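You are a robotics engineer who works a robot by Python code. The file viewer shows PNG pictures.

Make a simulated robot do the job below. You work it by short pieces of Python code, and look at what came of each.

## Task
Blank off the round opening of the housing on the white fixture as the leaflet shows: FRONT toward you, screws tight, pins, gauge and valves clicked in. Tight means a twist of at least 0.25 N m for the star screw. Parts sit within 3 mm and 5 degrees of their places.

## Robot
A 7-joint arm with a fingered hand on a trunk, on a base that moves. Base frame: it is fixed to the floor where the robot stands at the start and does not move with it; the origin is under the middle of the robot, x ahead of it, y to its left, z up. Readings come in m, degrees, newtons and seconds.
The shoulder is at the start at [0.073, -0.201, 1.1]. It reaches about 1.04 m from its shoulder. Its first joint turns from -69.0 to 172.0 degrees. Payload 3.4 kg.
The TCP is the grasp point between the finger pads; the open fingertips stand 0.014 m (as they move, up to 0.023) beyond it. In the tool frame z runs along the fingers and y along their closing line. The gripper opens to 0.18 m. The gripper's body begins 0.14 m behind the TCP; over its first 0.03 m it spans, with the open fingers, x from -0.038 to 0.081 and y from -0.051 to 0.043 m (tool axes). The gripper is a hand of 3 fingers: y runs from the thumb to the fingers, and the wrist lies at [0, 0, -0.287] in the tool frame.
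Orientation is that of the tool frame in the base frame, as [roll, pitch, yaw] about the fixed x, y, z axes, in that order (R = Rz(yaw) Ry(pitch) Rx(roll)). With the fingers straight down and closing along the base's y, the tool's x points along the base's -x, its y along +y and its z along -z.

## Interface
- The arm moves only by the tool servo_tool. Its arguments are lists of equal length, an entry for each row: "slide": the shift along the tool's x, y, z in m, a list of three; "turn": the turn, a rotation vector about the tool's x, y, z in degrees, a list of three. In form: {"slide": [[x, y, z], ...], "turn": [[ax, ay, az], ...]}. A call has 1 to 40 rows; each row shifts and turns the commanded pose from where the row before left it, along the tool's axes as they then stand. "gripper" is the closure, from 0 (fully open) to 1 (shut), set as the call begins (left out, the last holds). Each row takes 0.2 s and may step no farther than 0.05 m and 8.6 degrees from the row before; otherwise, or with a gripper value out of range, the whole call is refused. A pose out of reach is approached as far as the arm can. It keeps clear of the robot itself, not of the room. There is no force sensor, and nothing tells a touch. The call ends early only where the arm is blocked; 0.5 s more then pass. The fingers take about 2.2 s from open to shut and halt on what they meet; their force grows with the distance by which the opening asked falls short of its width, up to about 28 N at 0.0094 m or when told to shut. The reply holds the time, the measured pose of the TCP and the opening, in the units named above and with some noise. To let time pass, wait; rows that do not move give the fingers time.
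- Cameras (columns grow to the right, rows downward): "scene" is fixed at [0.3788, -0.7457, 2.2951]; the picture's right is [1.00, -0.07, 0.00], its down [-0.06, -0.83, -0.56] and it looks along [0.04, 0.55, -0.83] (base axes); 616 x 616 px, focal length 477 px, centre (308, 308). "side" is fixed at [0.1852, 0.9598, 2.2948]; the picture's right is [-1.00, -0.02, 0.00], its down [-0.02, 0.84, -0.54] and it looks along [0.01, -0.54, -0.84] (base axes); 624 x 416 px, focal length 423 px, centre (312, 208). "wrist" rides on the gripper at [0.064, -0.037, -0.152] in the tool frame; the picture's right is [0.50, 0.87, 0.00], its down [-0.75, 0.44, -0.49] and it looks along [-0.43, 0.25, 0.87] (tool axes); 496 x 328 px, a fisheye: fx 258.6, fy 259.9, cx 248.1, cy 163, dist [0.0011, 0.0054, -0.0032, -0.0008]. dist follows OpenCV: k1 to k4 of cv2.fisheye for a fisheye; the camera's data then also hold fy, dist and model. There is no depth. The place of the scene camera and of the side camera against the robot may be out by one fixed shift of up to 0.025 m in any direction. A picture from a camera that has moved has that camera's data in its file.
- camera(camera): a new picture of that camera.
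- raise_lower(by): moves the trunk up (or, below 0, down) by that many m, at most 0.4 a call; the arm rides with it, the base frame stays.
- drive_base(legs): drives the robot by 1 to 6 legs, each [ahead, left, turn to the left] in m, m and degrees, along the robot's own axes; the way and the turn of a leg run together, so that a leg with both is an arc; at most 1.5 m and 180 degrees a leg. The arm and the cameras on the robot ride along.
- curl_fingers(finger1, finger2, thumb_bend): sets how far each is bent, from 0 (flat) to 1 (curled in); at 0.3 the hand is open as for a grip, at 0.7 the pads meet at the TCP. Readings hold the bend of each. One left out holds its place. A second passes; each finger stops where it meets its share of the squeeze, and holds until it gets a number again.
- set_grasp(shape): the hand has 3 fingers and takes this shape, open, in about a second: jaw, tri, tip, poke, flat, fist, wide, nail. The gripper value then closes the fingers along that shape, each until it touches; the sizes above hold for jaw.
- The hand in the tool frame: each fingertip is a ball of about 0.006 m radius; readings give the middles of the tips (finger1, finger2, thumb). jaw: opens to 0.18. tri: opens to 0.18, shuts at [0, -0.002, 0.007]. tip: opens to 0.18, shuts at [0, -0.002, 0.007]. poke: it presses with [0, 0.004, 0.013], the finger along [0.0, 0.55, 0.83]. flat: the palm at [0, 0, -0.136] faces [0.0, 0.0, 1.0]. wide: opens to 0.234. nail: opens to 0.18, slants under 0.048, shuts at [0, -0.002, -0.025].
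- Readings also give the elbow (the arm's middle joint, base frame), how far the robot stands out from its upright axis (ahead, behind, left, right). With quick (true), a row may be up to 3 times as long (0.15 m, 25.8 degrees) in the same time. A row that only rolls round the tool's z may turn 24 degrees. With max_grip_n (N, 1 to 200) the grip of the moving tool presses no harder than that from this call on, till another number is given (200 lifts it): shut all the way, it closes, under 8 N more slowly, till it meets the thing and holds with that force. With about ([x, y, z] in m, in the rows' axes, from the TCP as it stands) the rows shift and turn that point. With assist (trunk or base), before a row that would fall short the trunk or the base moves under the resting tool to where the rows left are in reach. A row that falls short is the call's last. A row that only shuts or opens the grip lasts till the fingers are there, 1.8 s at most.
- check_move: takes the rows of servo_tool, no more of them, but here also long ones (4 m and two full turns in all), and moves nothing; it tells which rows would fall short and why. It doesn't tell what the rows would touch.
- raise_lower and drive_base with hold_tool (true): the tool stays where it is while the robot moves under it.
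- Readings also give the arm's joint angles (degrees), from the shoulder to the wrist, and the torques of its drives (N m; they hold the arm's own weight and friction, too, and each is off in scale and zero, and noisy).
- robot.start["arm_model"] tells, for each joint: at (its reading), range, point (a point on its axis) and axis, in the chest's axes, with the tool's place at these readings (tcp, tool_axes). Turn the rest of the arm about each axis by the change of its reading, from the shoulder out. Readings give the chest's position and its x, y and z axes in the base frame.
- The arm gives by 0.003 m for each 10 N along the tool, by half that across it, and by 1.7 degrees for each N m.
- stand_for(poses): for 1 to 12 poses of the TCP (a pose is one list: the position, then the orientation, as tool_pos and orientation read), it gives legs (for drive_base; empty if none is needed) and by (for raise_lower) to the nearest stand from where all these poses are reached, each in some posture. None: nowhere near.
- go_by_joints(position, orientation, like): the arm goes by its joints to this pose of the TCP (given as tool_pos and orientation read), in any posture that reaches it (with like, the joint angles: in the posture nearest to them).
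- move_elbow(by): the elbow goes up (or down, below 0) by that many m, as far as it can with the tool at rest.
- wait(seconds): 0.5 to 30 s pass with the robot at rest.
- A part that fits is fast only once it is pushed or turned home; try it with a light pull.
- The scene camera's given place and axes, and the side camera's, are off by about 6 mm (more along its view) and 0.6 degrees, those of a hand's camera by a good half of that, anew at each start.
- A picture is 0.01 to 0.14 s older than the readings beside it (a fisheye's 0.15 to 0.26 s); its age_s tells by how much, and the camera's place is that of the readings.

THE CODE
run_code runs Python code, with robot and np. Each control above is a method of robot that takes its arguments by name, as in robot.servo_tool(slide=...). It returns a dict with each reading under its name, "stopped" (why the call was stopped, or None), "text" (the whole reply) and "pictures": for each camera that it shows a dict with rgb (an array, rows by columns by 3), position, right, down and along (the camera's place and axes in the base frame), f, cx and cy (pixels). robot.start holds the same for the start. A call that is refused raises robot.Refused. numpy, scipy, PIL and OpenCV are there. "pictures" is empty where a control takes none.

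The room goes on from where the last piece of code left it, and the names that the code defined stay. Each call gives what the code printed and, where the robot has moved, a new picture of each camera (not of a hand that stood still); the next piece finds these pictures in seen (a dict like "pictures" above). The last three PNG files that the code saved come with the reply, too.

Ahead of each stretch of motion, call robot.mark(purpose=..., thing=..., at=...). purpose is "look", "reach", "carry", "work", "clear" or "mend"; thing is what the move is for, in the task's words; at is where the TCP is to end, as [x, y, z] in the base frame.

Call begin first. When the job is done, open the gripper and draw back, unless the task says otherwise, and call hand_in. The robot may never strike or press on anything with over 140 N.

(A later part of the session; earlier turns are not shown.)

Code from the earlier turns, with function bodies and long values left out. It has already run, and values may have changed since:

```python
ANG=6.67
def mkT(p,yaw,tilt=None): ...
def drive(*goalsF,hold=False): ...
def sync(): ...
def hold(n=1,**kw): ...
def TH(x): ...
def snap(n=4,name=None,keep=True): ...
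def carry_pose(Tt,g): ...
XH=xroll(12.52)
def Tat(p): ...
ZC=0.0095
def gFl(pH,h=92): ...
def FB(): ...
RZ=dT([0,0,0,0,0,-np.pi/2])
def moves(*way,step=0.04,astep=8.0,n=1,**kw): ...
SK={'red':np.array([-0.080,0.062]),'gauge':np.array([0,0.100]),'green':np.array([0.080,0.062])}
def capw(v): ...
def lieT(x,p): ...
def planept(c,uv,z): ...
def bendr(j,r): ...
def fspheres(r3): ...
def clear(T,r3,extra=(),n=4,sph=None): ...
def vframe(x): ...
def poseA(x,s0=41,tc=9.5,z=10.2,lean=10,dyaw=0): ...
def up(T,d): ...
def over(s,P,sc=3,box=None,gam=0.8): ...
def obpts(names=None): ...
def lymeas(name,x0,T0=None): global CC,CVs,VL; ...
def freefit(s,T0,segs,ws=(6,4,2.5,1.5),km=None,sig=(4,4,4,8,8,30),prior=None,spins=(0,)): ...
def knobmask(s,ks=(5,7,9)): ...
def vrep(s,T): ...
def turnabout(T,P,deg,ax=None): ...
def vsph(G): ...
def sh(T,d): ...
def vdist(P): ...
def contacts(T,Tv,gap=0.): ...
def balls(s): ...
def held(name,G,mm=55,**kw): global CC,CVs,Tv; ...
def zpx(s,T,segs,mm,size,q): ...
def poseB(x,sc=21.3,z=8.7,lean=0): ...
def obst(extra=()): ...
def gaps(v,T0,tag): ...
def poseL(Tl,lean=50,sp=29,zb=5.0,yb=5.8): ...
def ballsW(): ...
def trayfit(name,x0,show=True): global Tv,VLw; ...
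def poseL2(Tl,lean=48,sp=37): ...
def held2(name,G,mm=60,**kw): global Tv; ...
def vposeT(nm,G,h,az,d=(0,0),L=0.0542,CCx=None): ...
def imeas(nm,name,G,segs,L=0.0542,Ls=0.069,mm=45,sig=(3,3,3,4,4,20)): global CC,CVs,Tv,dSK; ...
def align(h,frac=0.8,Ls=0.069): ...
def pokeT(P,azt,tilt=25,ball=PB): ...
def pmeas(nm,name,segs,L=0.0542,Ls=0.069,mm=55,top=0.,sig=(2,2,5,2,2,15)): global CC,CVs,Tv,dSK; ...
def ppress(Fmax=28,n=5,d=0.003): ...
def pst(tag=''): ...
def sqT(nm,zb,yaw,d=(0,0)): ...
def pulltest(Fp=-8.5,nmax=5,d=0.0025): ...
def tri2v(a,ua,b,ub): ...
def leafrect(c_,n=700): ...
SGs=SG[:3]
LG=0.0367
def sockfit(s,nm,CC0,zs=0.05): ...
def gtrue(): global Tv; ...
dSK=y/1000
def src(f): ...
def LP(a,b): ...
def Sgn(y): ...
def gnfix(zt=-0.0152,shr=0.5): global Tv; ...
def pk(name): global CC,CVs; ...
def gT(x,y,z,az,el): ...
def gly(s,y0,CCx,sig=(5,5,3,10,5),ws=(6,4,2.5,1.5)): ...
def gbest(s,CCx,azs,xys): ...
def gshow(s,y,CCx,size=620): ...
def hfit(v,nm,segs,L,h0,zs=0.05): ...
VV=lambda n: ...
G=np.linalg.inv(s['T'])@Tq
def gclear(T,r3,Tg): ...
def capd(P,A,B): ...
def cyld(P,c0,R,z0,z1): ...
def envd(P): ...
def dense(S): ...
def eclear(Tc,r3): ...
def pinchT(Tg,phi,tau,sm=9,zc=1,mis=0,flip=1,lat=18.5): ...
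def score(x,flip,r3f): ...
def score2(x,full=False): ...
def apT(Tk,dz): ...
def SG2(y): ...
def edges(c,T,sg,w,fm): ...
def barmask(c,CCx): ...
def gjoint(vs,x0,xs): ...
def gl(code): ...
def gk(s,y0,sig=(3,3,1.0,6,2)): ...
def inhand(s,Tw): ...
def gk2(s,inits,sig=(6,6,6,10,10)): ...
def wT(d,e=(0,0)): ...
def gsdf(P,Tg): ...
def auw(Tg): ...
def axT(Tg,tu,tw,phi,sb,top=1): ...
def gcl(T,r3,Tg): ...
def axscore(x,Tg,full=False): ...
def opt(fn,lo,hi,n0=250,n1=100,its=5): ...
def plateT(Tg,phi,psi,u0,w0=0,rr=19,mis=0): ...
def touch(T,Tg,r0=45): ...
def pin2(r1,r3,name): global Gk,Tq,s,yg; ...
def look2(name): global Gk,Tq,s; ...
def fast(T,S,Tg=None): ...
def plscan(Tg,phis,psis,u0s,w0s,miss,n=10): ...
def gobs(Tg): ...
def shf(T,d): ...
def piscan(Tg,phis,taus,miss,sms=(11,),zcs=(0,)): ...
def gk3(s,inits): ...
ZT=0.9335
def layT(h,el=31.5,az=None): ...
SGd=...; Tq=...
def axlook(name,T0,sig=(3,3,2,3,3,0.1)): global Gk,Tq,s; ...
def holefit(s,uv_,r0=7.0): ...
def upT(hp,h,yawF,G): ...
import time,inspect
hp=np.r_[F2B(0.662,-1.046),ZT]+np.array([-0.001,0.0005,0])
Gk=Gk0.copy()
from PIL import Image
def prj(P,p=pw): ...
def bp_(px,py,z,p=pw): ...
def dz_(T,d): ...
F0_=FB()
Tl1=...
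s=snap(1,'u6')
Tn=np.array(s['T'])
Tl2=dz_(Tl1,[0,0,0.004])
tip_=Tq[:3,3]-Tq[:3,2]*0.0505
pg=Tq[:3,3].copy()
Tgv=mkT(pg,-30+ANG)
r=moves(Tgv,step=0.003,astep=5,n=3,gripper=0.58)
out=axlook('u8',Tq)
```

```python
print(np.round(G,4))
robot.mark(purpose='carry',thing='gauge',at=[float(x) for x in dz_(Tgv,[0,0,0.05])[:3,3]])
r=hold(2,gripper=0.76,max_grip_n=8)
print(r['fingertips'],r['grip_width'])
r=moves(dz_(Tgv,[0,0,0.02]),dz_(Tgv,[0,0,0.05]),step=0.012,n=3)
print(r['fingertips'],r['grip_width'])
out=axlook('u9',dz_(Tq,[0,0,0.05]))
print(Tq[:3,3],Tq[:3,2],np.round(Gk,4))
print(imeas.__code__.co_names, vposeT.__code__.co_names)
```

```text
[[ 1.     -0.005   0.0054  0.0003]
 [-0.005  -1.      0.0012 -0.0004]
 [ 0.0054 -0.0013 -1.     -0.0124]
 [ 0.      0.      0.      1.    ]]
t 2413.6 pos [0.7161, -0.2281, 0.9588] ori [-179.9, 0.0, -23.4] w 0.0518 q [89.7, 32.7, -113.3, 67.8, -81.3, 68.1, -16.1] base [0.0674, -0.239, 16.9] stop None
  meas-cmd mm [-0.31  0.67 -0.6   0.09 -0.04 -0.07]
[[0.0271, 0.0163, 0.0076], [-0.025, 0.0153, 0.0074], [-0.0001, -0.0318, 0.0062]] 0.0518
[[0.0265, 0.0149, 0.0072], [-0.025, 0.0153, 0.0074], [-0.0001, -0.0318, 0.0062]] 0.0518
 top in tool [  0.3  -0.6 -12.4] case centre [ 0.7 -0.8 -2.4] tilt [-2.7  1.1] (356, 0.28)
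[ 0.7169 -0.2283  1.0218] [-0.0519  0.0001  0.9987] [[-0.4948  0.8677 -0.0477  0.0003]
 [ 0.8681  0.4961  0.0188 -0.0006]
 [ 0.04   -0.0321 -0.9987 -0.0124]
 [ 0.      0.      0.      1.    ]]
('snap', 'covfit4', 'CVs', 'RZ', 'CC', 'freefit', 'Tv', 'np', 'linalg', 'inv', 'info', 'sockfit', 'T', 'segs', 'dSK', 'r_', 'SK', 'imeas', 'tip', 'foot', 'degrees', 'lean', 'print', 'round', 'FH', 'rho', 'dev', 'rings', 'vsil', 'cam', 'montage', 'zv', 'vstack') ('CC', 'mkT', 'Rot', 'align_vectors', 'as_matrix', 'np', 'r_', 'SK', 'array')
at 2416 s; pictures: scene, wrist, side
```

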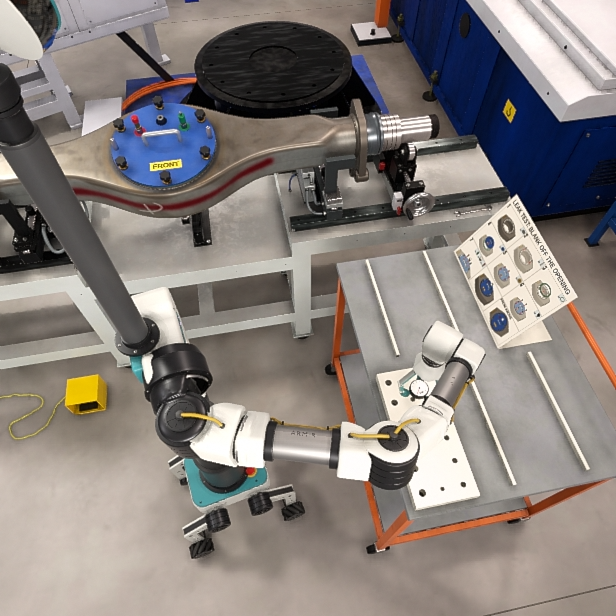

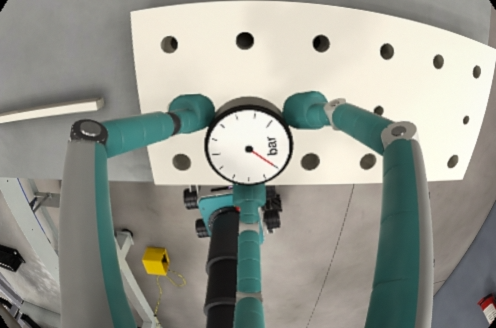

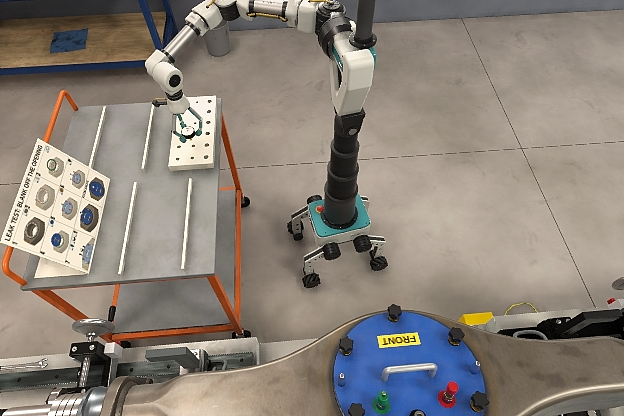

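```python
G=Gk.copy(); zz=Gk[:3,2]; xx=np.array([1.,0,0]); xx-=zz*(xx@zz); xx/=np.linalg.norm(xx); G[:3,0]=xx; G[:3,1]=np.cross(zz,xx)
CC=TH(XH)@Tat([0.0005,0.0002,ZC]); CVs=CC@np.linalg.inv(RZ)
Th=vposeT('gauge',G,0.055,150,L=LG)
g=gFl(np.r_[SK['gauge'],ZC]); print(g, np.round(Th,4))
Thi=Th.copy(); Thi[2,3]=max(1.33,Th[2,3]); Tc=carry_pose(Thi,g); print(np.round(Tc,4))
print(np.round(CC,4), SK, ZC)
print(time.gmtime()[3:6])
```

```text
(np.float64(-0.11602761123779982), np.float64(-0.6185296780853646), 92) [[ 0.3972  0.9173 -0.027  -0.067 ]
 [ 0.9067 -0.3877  0.1658  0.7953]
 [ 0.1417 -0.0903 -0.9858  1.2902]
 [ 0.      0.      0.      1.    ]]
[[ 0.9543 -0.2524  0.1603  0.7535]
 [-0.2633 -0.9634  0.0504 -0.1815]
 [ 0.1417 -0.0903 -0.9858  1.33  ]
 [ 0.      0.      0.      1.    ]]
[[ 0.9932 -0.1134  0.0253 -0.0586]
 [ 0.1162  0.9694 -0.2162  0.7205]
 [ 0.      0.2176  0.976   1.1737]
 [ 0.      0.      0.      1.    ]] {'red': array([-0.08 ,  0.062]), 'gauge': array([0. , 0.1]), 'green': array([0.08 , 0.062])} 0.0095
(20, 21, 48)
at 2416 s; pictures: none, as the robot has not moved
```

```python
robot.mark(purpose='carry',thing='gauge',at=[float(x) for x in Th[:3,3]])
r=moves(dz_(Tgv,[0,0,0.12]),Tc,step=0.035,n=1)
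print(r['stopped'],r['tool_pos'],r['joint angles'],r['grip_width'])
assert r['stopped'] is None
r=drive(g); sync()
print(r['stopped'],r['tool_pos'],r['joint angles'],r['grip_width'])
assert r['stopped'] is None
r=moves(Th,step=0.02,n=3)
print(r['stopped'],r['tool_pos'],r['joint angles'],r['grip_width'])
s,G=imeas('gauge','gi1',G,SGs,L=LG,Ls=LG+0.015)
print(gtrue())
```

```text
None [0.755, -0.1825, 1.3271] [116.4, 28.0, -103.6, 60.7, -74.6, 92.2, -26.8] 0.0519
base F [-0.1176 -0.6272] 92.73 None
None [-0.0742, 0.7882, 1.3272] [116.5, 28.3, -103.6, 60.9, -74.6, 92.2, -26.9] 0.0522
None [-0.0671, 0.7945, 1.2898] [113.8, 30.1, -104.3, 63.5, -76.3, 89.1, -25.1] 0.0521
  cover [3.1 0.1 1.3] turn -0.01 n [156, 16, 6] med 0.1
 tip [ 0.1 -4.1 37.1] foot [ 0.2 -3.8 52.1] lean [0.5 1.2] (367, 0.28) | socket shift [-0.1 -0.2  0. ] (115, 0.09) | top in tool [  0.2  -0.6 -10.8] F [ 0.9 -2.1 -7.6] [30.4 28.5 32.6] [-0.07 -0.79 -0.44]
  true tip [-1.  -5.  37.7] h 52.7 lean [2.  2.3]
None
at 2424 s; pictures: scene, wrist, side, a.png
```

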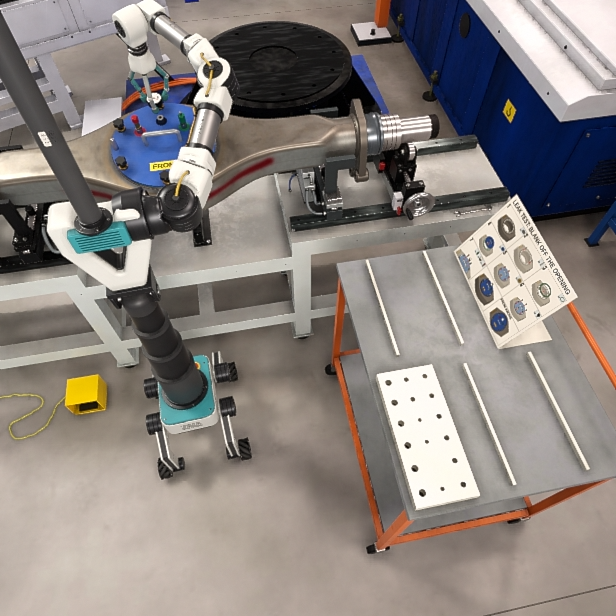

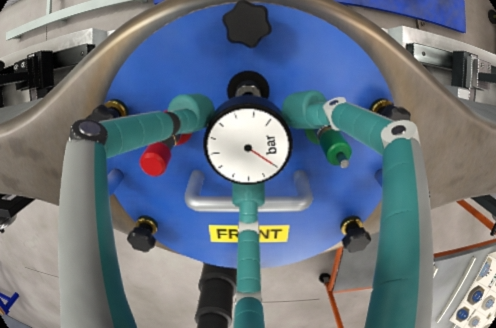

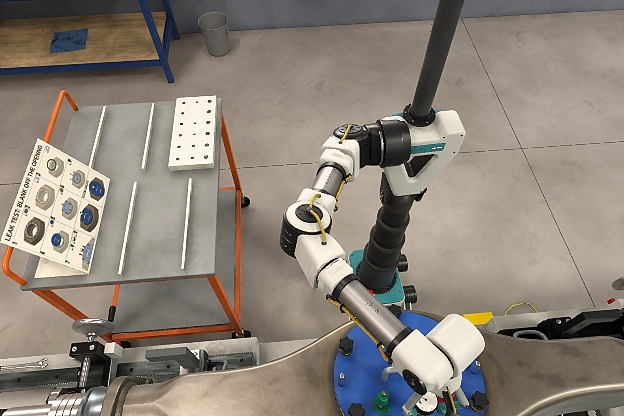

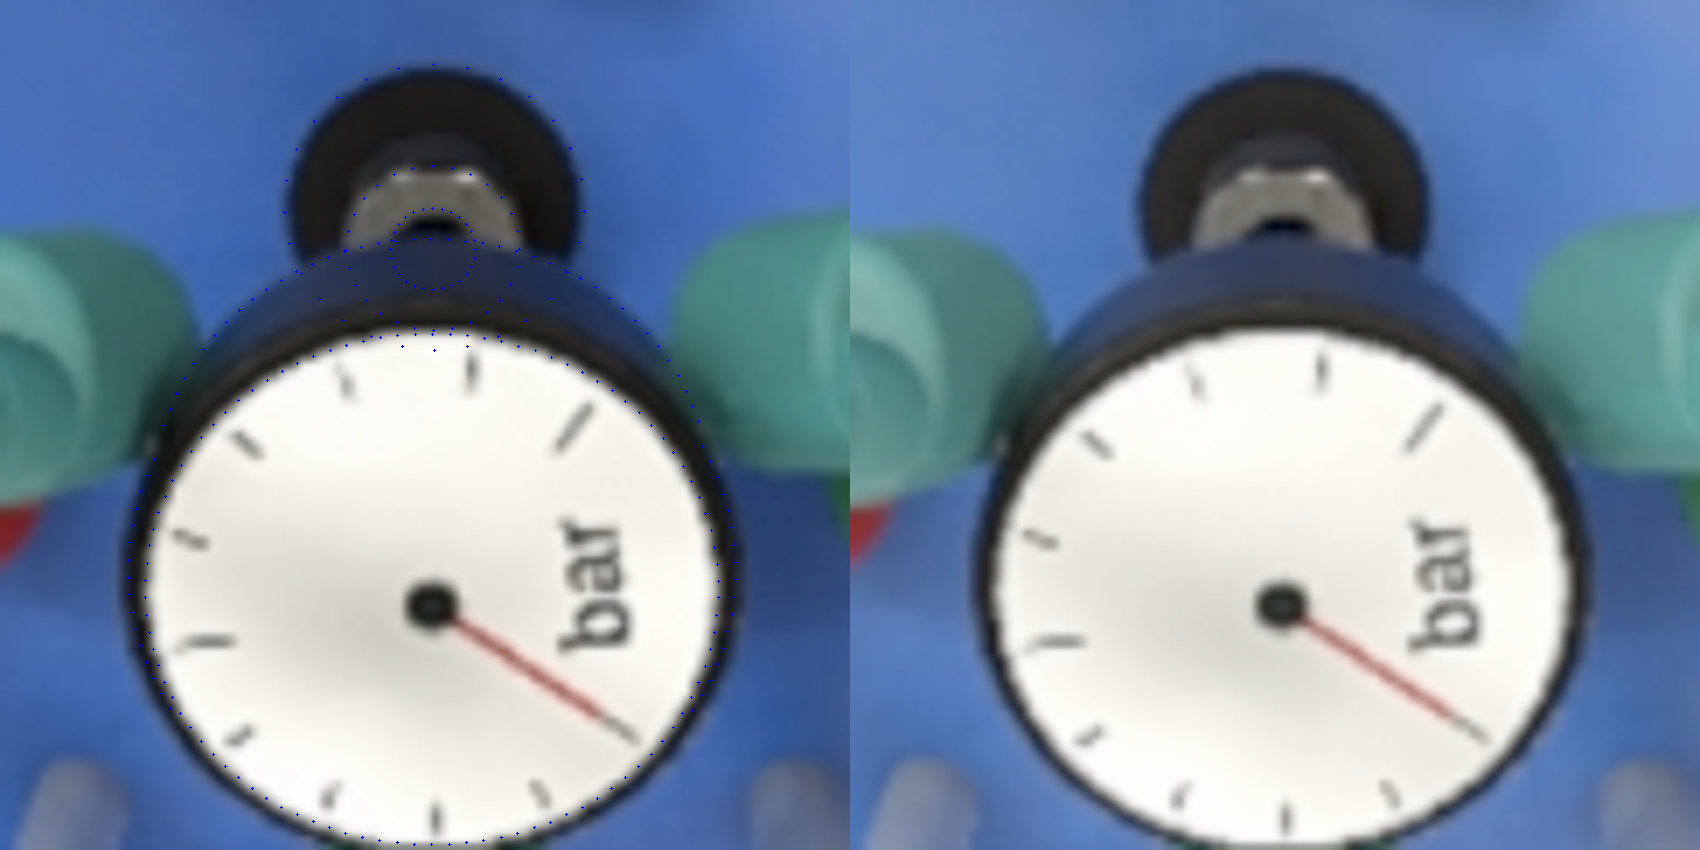

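```python
import dis
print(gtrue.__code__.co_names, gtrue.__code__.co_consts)
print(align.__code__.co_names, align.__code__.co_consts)
print(np.round(G,4)); print(SGs); print(SGd)
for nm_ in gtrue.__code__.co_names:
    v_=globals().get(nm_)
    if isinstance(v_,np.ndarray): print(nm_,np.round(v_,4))
```

```text
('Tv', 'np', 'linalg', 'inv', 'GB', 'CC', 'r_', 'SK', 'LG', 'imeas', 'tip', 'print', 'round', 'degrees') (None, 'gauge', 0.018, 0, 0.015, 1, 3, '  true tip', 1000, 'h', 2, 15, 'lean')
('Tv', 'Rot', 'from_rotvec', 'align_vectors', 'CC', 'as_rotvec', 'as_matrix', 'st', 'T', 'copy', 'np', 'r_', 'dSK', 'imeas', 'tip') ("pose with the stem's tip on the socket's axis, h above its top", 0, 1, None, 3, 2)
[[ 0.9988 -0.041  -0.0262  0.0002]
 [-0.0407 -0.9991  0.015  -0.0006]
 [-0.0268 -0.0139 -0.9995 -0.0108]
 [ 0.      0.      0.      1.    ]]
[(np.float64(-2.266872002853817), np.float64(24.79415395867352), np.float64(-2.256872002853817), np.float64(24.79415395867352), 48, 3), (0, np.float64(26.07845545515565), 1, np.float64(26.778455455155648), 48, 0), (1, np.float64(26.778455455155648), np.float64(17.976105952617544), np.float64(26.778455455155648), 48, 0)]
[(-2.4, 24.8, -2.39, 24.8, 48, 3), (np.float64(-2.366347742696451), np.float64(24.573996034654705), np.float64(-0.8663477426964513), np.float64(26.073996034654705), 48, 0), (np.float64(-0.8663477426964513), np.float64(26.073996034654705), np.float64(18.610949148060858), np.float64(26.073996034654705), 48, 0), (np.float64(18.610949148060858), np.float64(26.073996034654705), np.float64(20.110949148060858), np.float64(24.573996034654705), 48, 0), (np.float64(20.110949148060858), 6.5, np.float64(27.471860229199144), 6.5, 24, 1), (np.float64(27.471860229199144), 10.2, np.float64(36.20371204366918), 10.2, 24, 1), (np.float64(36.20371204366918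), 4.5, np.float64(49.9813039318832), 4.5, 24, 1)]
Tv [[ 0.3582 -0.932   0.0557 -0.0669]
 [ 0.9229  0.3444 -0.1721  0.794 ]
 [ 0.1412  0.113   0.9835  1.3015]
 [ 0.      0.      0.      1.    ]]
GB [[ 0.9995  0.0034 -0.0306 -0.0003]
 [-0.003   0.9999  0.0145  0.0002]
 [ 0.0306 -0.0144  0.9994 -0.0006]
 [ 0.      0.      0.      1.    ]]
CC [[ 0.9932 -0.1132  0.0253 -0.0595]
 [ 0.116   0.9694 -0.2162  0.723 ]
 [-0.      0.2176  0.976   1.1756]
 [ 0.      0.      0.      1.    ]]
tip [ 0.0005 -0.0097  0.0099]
at 2424 s; pictures: none, as the robot has not moved
```

```python
Ta=align(0.008,1.0,LG+0.015)
robot.mark(purpose='carry',thing='gauge',at=[float(x) for x in Ta[:3,3]])
r=moves(Ta,step=0.008,n=3)
s,G=imeas('gauge','gi2',G,SGs,L=LG,Ls=LG+0.015); gtrue()
```

```text
cover [1.4 0.1 1.7] turn -0.01 n [143, 0, 0] med 0.12
 tip [0.8 2.7 7.2] foot [ 0.4  2.3 22.2] lean [-1.5 -1.5] (362, 0.32) | socket shift [-0.2 -0.1 -0. ] (52, 0.06) | top in tool [  0.1  -0.8 -10.9] F [ 1.  -2.2 -7.6] [30.4 28.7 32.6] [-0.34  0.01  0.15]
  true tip [-0.3  1.9  7.7] h 22.7 lean [ 0.1 -0.4]
at 2426 s; pictures: scene, wrist, side, a.png
```

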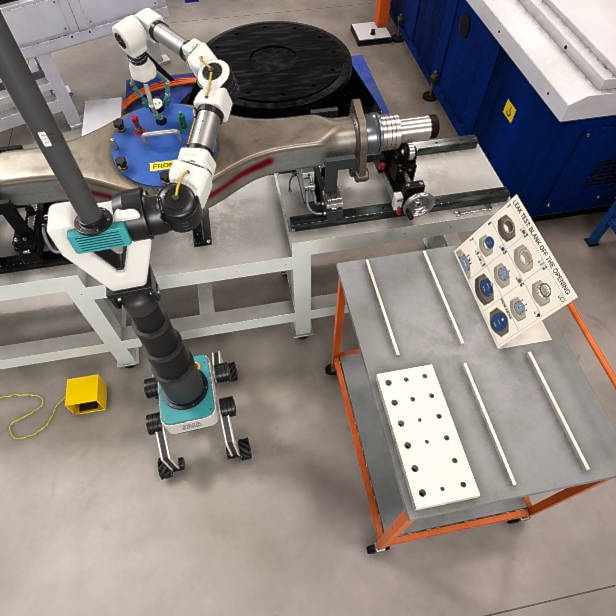

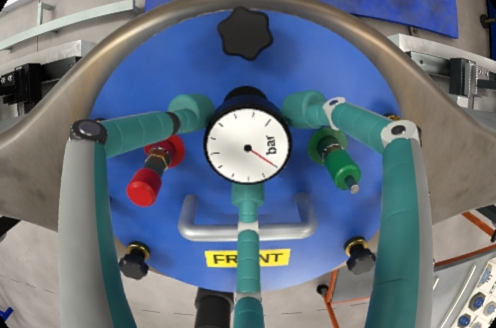

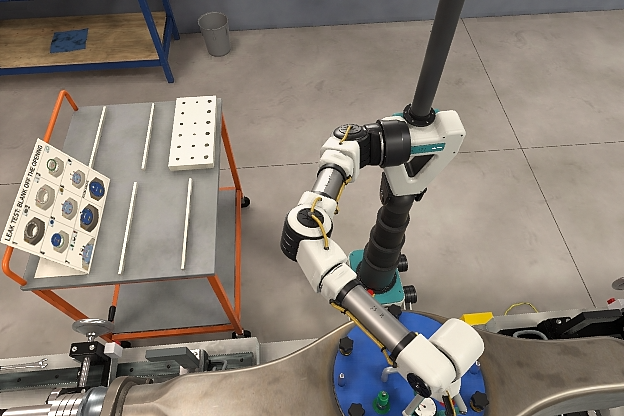

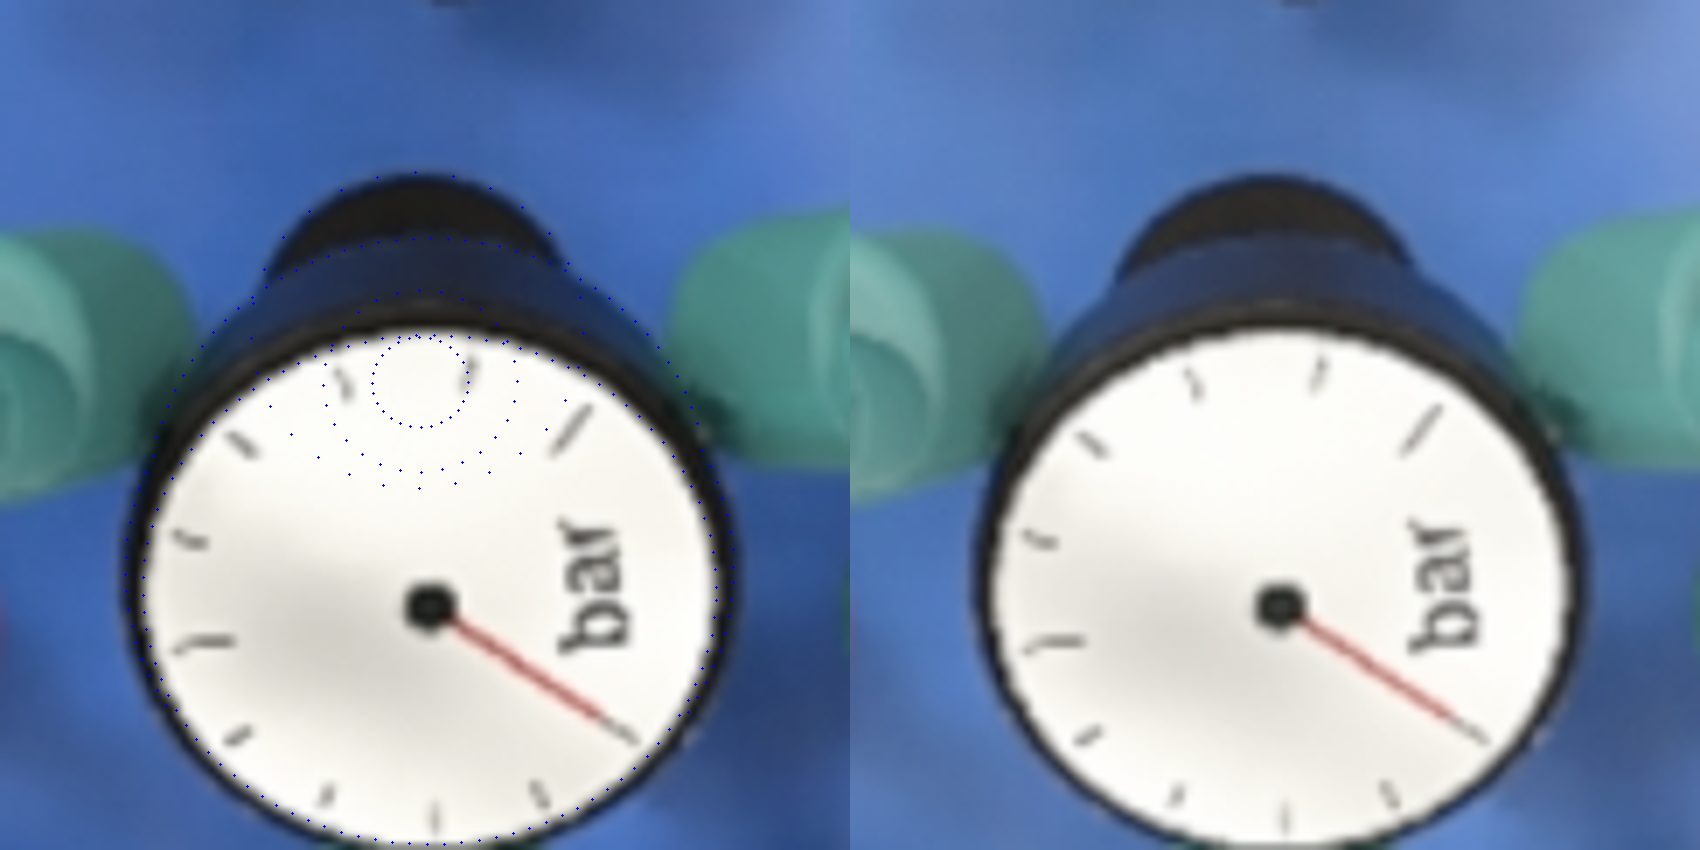

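```python
Ta=align(0.0025,0.85,LG+0.015)
robot.mark(purpose='carry',thing='gauge',at=[float(x) for x in Ta[:3,3]])
r=moves(Ta,step=0.003,n=3)
s,G=imeas('gauge','gi3',G,SGs,L=LG,Ls=LG+0.015); gtrue()
```

```text
cover [0.8 0.1 1.1] turn -0.01 n [144, 0, 0] med 0.05
 tip [1.1 1.6 2.6] foot [ 0.6  1.2 17.5] lean [-1.7 -1.6] (367, 0.31) | socket shift [ 0.2 -0.3 -0. ] (52, 0.07) | top in tool [  0.1  -0.8 -10.9] F [ 0.8 -2.  -7.6] [30.4 28.7 32.6] [-0.7   0.21 -0.88]
  true tip [-0.   0.8  3.1] h 18.1 lean [-0.1 -0.4]
at 2427 s; pictures: scene, wrist, side, a.png
```

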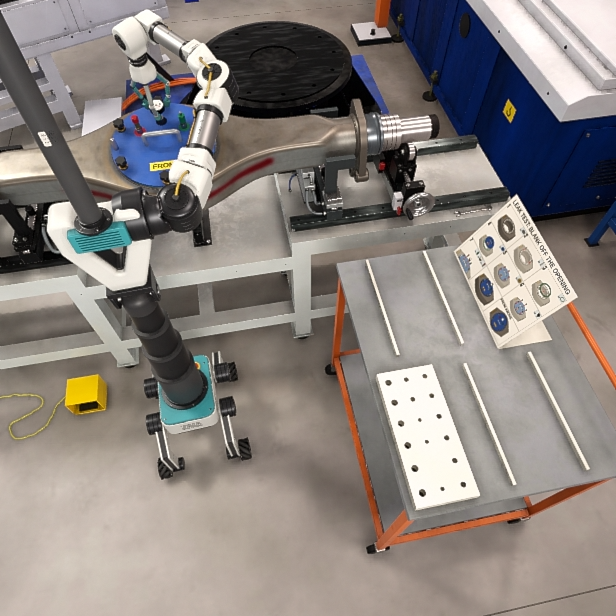

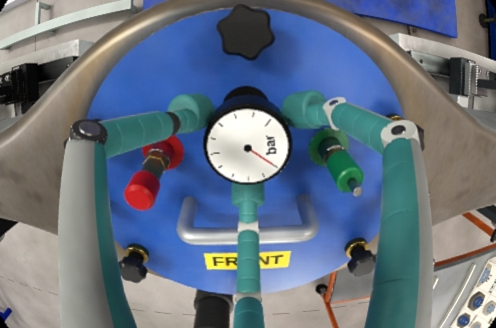

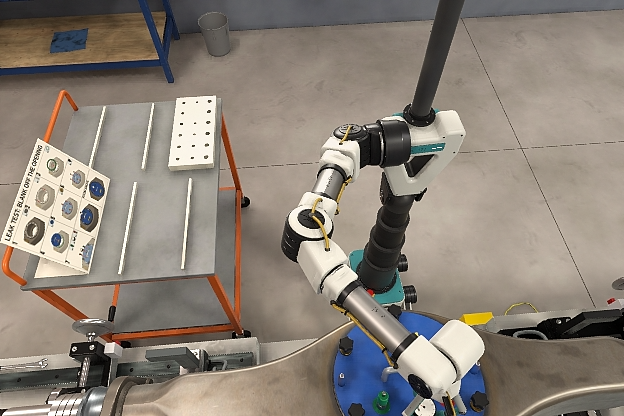

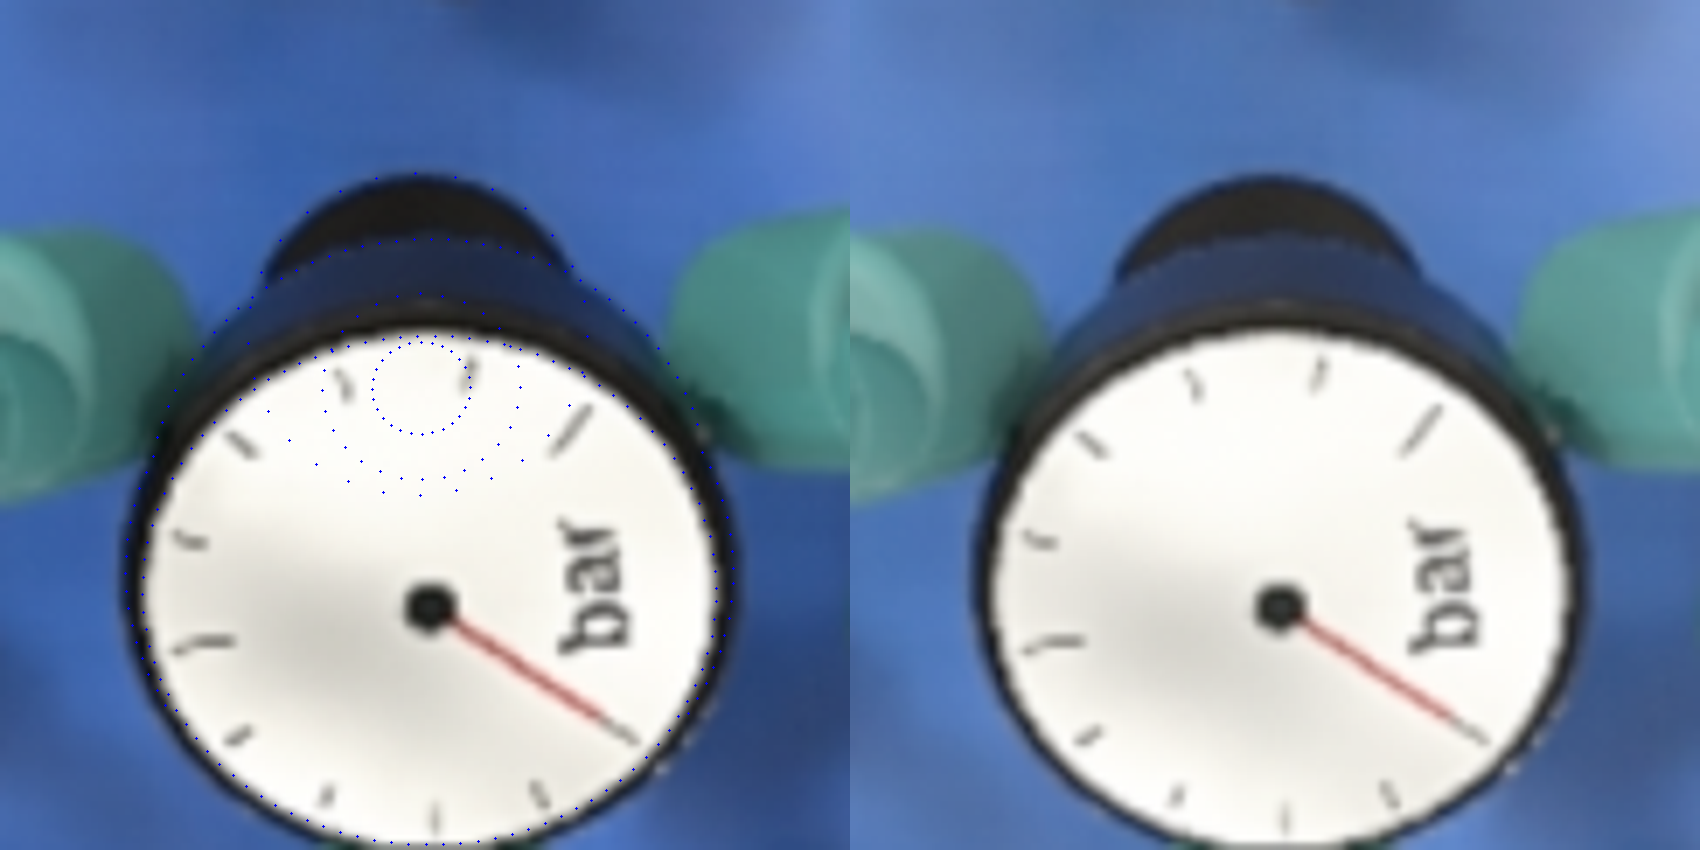

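```python
Ta=align(0.0016,0.9,LG+0.015)
robot.mark(purpose='carry',thing='gauge',at=[float(x) for x in Ta[:3,3]])
r=moves(Ta,step=0.003,n=3)
s,G=imeas('gauge','gi4',G,SGs,L=LG,Ls=LG+0.015); gtrue()
e_=imeas.tip[:2]-np.asarray(dSK)[:2] if np.ndim(dSK)==1 else imeas.tip[:2]
print(imeas.tip,dSK)
if np.hypot(*imeas.tip[:2])<0.0008 and imeas.tip[2]>0.0003:
    Tb=align(imeas.tip[2],0.6,LG+0.015); Tb[:3,3]-=CC[:3,2]*0.008
    robot.mark(purpose='work',thing='gauge',at=[float(x) for x in Tb[:3,3]])
    r=moves(Tb,step=0.003,n=3)
    s,G=imeas('gauge','gi5',G,SGs,L=LG,Ls=LG+0.015,sig=(3,3,8,4,4,20)); gtrue()
```

```text
cover [1.9 0.6 1.2] turn -0.01 n [140, 0, 0] med 0.06
 tip [ 1.8 -0.6  1. ] foot [ 1.4 -0.9 16. ] lean [-1.7 -1.1] (366, 0.32) | socket shift [ 0.1 -0.2 -0. ] (60, 0.07) | top in tool [  0.1  -0.8 -10.9] F [ 0.7 -1.8 -9.3] [30.4 28.7 32.6] [ 0.46 -0.39  0.32]
  true tip [ 0.7 -1.4  1.5] h 16.5 lean [-0.2  0.1]
[ 0.0007 -0.0014  0.0015] [ 0.0001 -0.0002 -0.    ]
at 2428 s; pictures: scene, wrist, side, a.png
```

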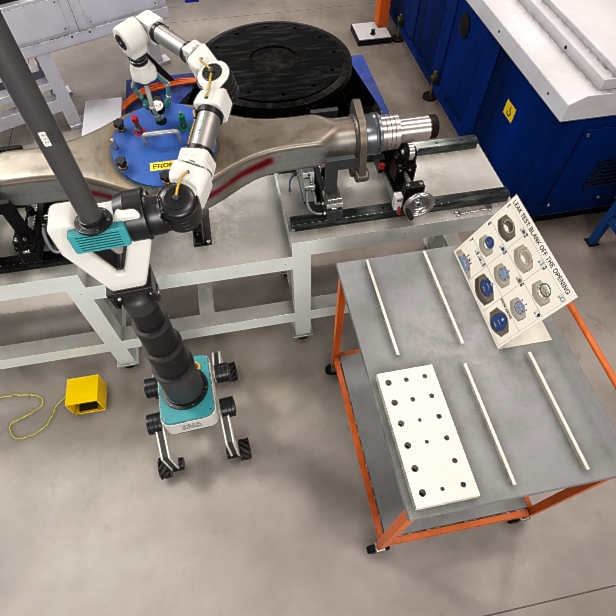

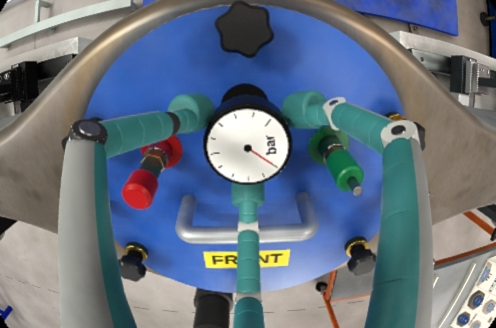

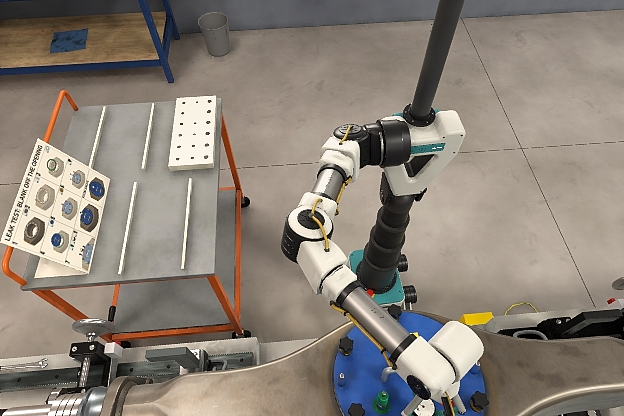

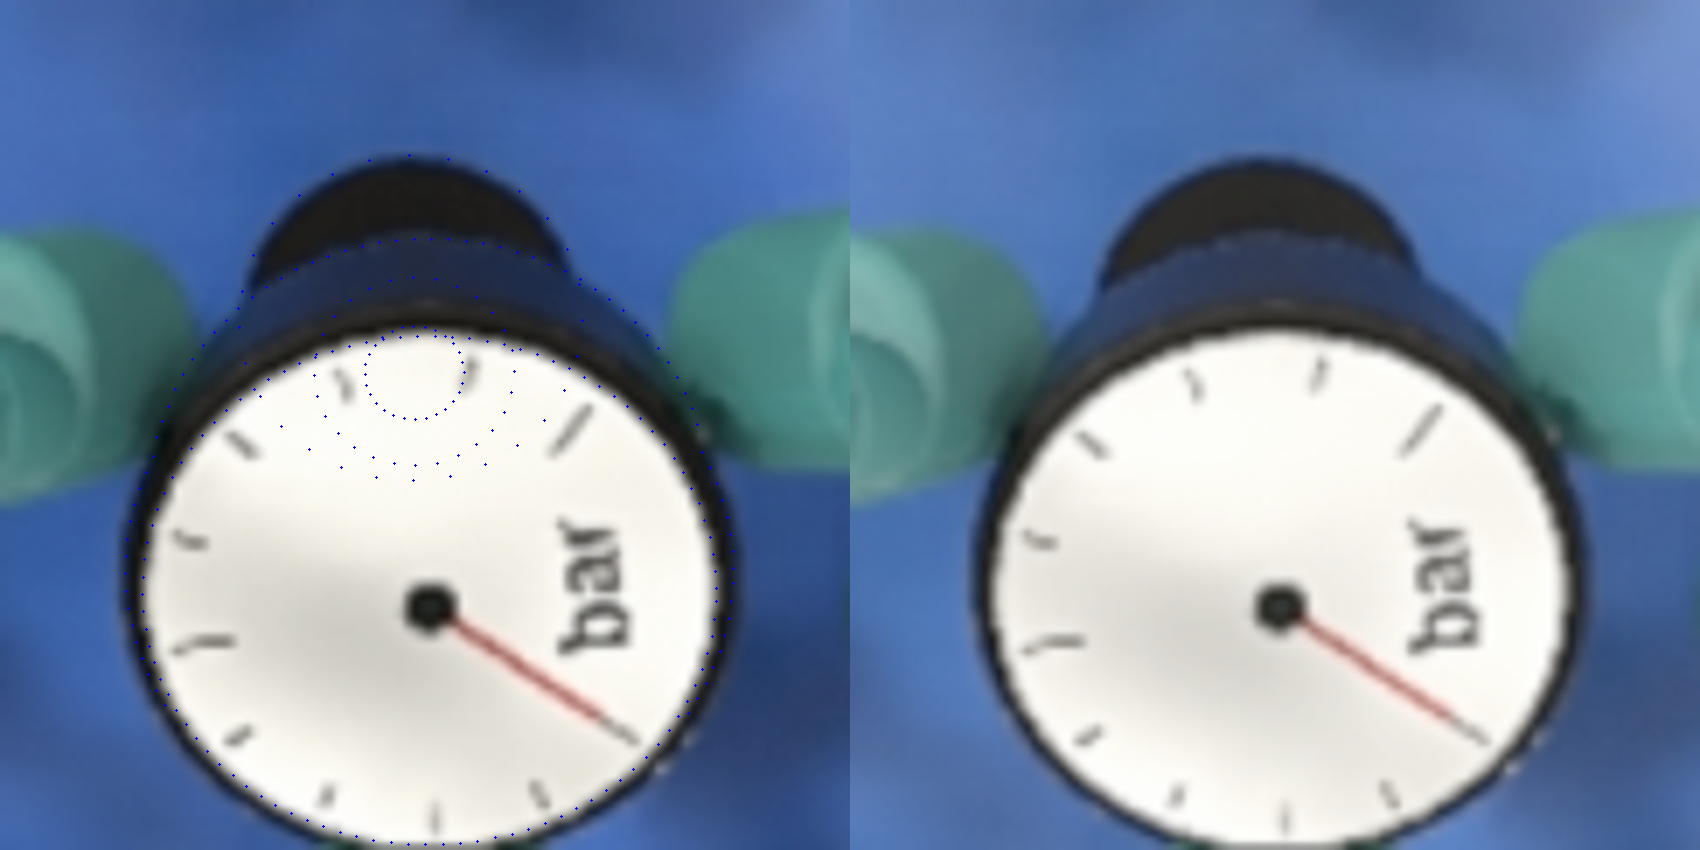

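```python
def tryin(tag,frac):
    global s,G
    Ta=align(0.0016,frac,LG+0.015)
    robot.mark(purpose='carry',thing='gauge',at=[float(x) for x in Ta[:3,3]])
    r=moves(Ta,step=0.003,n=3)
    s,G=imeas('gauge',tag,G,SGs,L=LG,Ls=LG+0.015); gtrue()
    e_=imeas.tip[:2]-np.asarray(dSK)[:2]
    return np.hypot(*e_)
e1=tryin('gi6',0.55); print(e1)
if e1<0.0008 and imeas.tip[2]>0.0003:
    Tb=align(imeas.tip[2],0.3,LG+0.015); Tb[:3,3]-=CC[:3,2]*0.008
    robot.mark(purpose='work',thing='gauge',at=[float(x) for x in Tb[:3,3]])
    r=moves(Tb,step=0.003,n=3)
    s,G=imeas('gauge','gi7',G,SGs,L=LG,Ls=LG+0.015,sig=(3,3,8,4,4,20)); gtrue()
```

```text
cover [2.7 1.1 0.9] turn -0.01 n [143, 0, 0] med 0.06
 tip [ 1.8 -0.1  1.5] foot [ 1.4 -0.4 16.5] lean [-1.7 -1.1] (366, 0.32) | socket shift [ 0.1 -0.3 -0. ] (60, 0.05) | top in tool [  0.1  -0.8 -11. ] F [ 0.9 -2.3 -8.3] [30.4 28.7 32.6] [ 0.92 -1.51  0.2 ]
  true tip [ 0.7 -1.   2. ] h 17.0 lean [-0.1  0.1]
0.0009461780773116784
at 2429 s; pictures: scene, wrist, side, a.png
```

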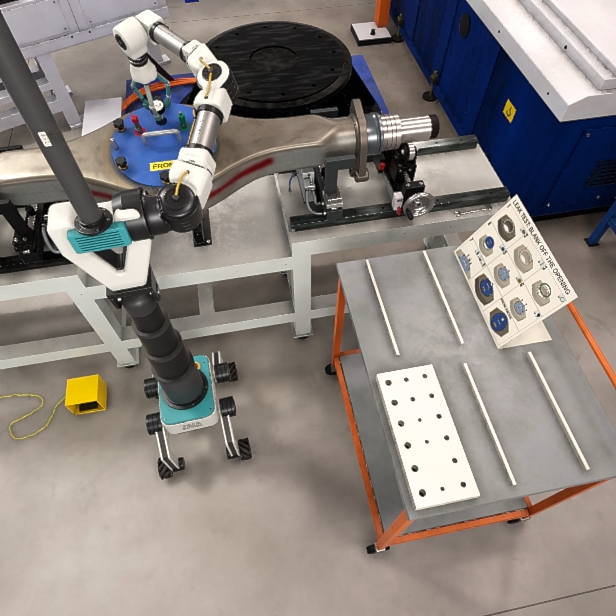

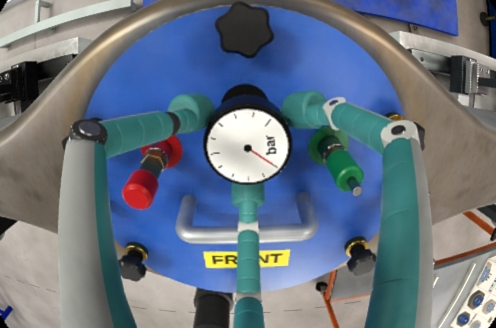

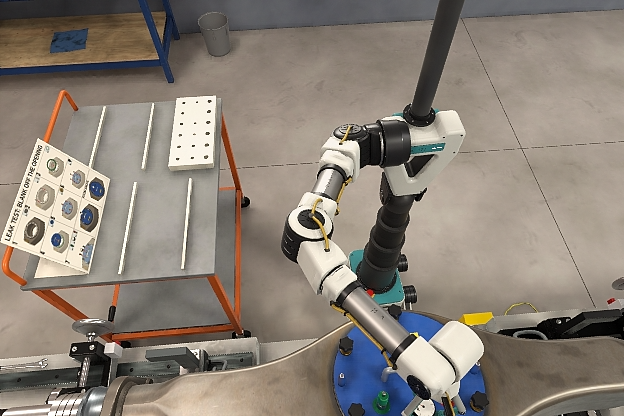

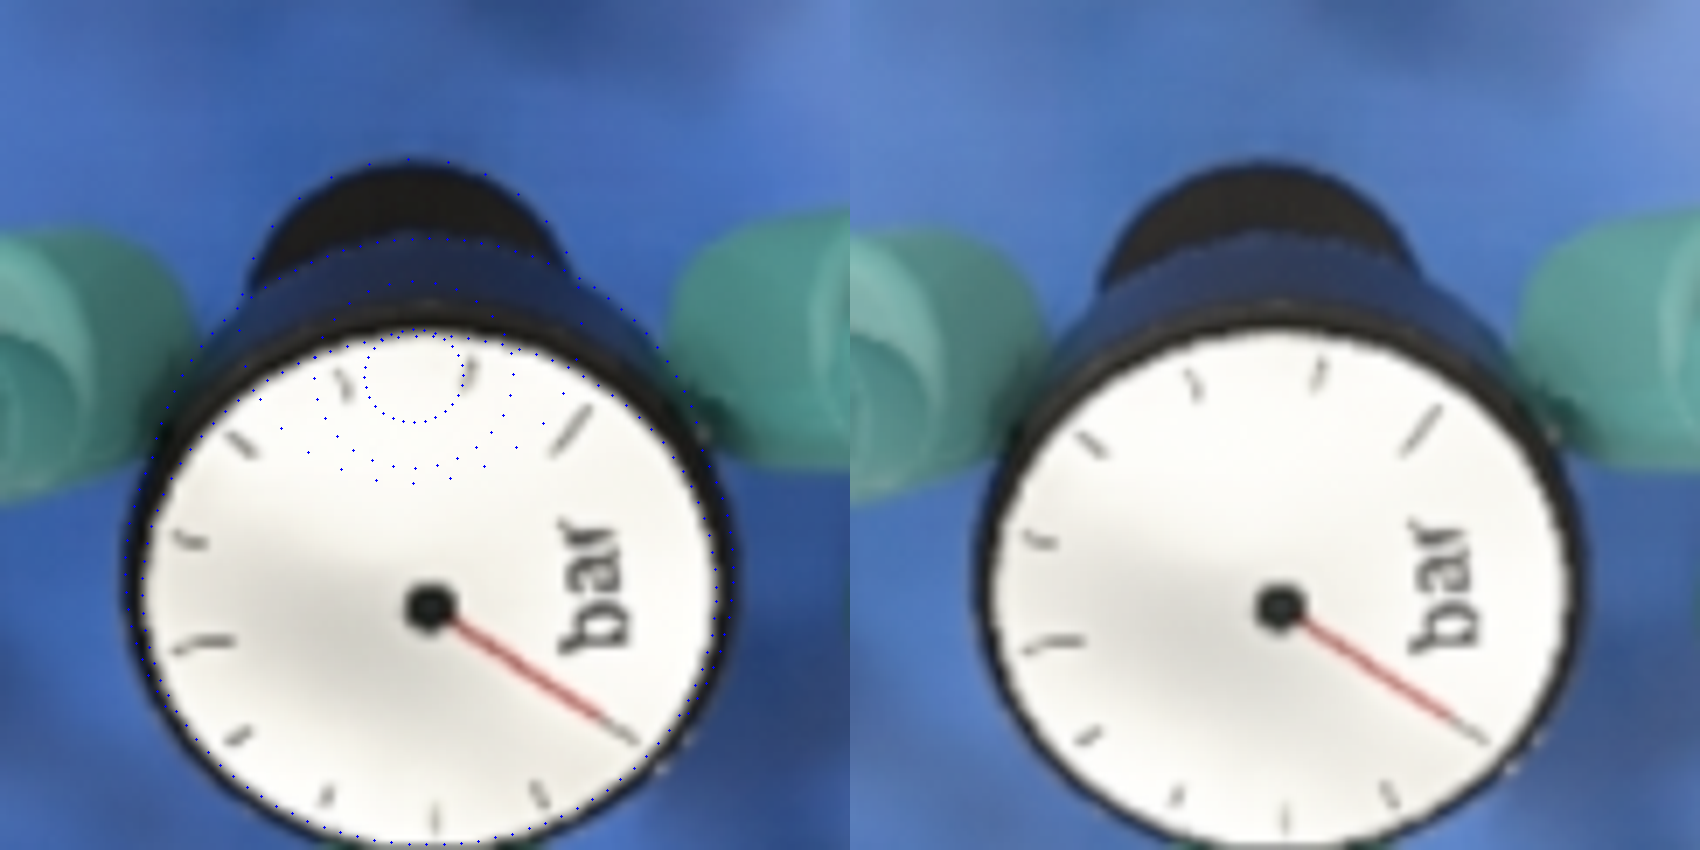

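```python
Tb=align(imeas.tip[2],0.15,LG+0.015); Tb[:3,3]-=CC[:3,2]*0.008
robot.mark(purpose='work',thing='gauge',at=[float(x) for x in Tb[:3,3]])
r=moves(Tb,step=0.003,n=3)
print(r['fingertips'],r['grip_width'])
s,G=imeas('gauge','gi7',G,SGs,L=LG,Ls=LG+0.015,sig=(3,3,8,4,4,20)); gtrue()
```

```text
[[0.0235, 0.0129, 0.0075], [-0.025, 0.0137, 0.0076], [-0.0001, -0.0274, 0.0063]] 0.044
  cover [ 0.7  0.7 -0.6] turn -0.01 n [137, 0, 0] med 0.08
 tip [ -0.    1.2 -14.2] foot [0.2 0.5 0.7] lean [ 0.6 -2.5] (288, 0.27) | socket shift [ 0.1 -0.4  0. ] (42, 0.05) | top in tool [-1.5  1.3 -1.7] F [-0.3 -1.7 -5.4] [26.8 28.5 27.4] [-0.79  0.85  1.35]
  true tip [ -1.1   0.4 -13.7] h 1.3 lean [ 2.2 -1.4]
at 2431 s; pictures: scene, wrist, side, a.png
```

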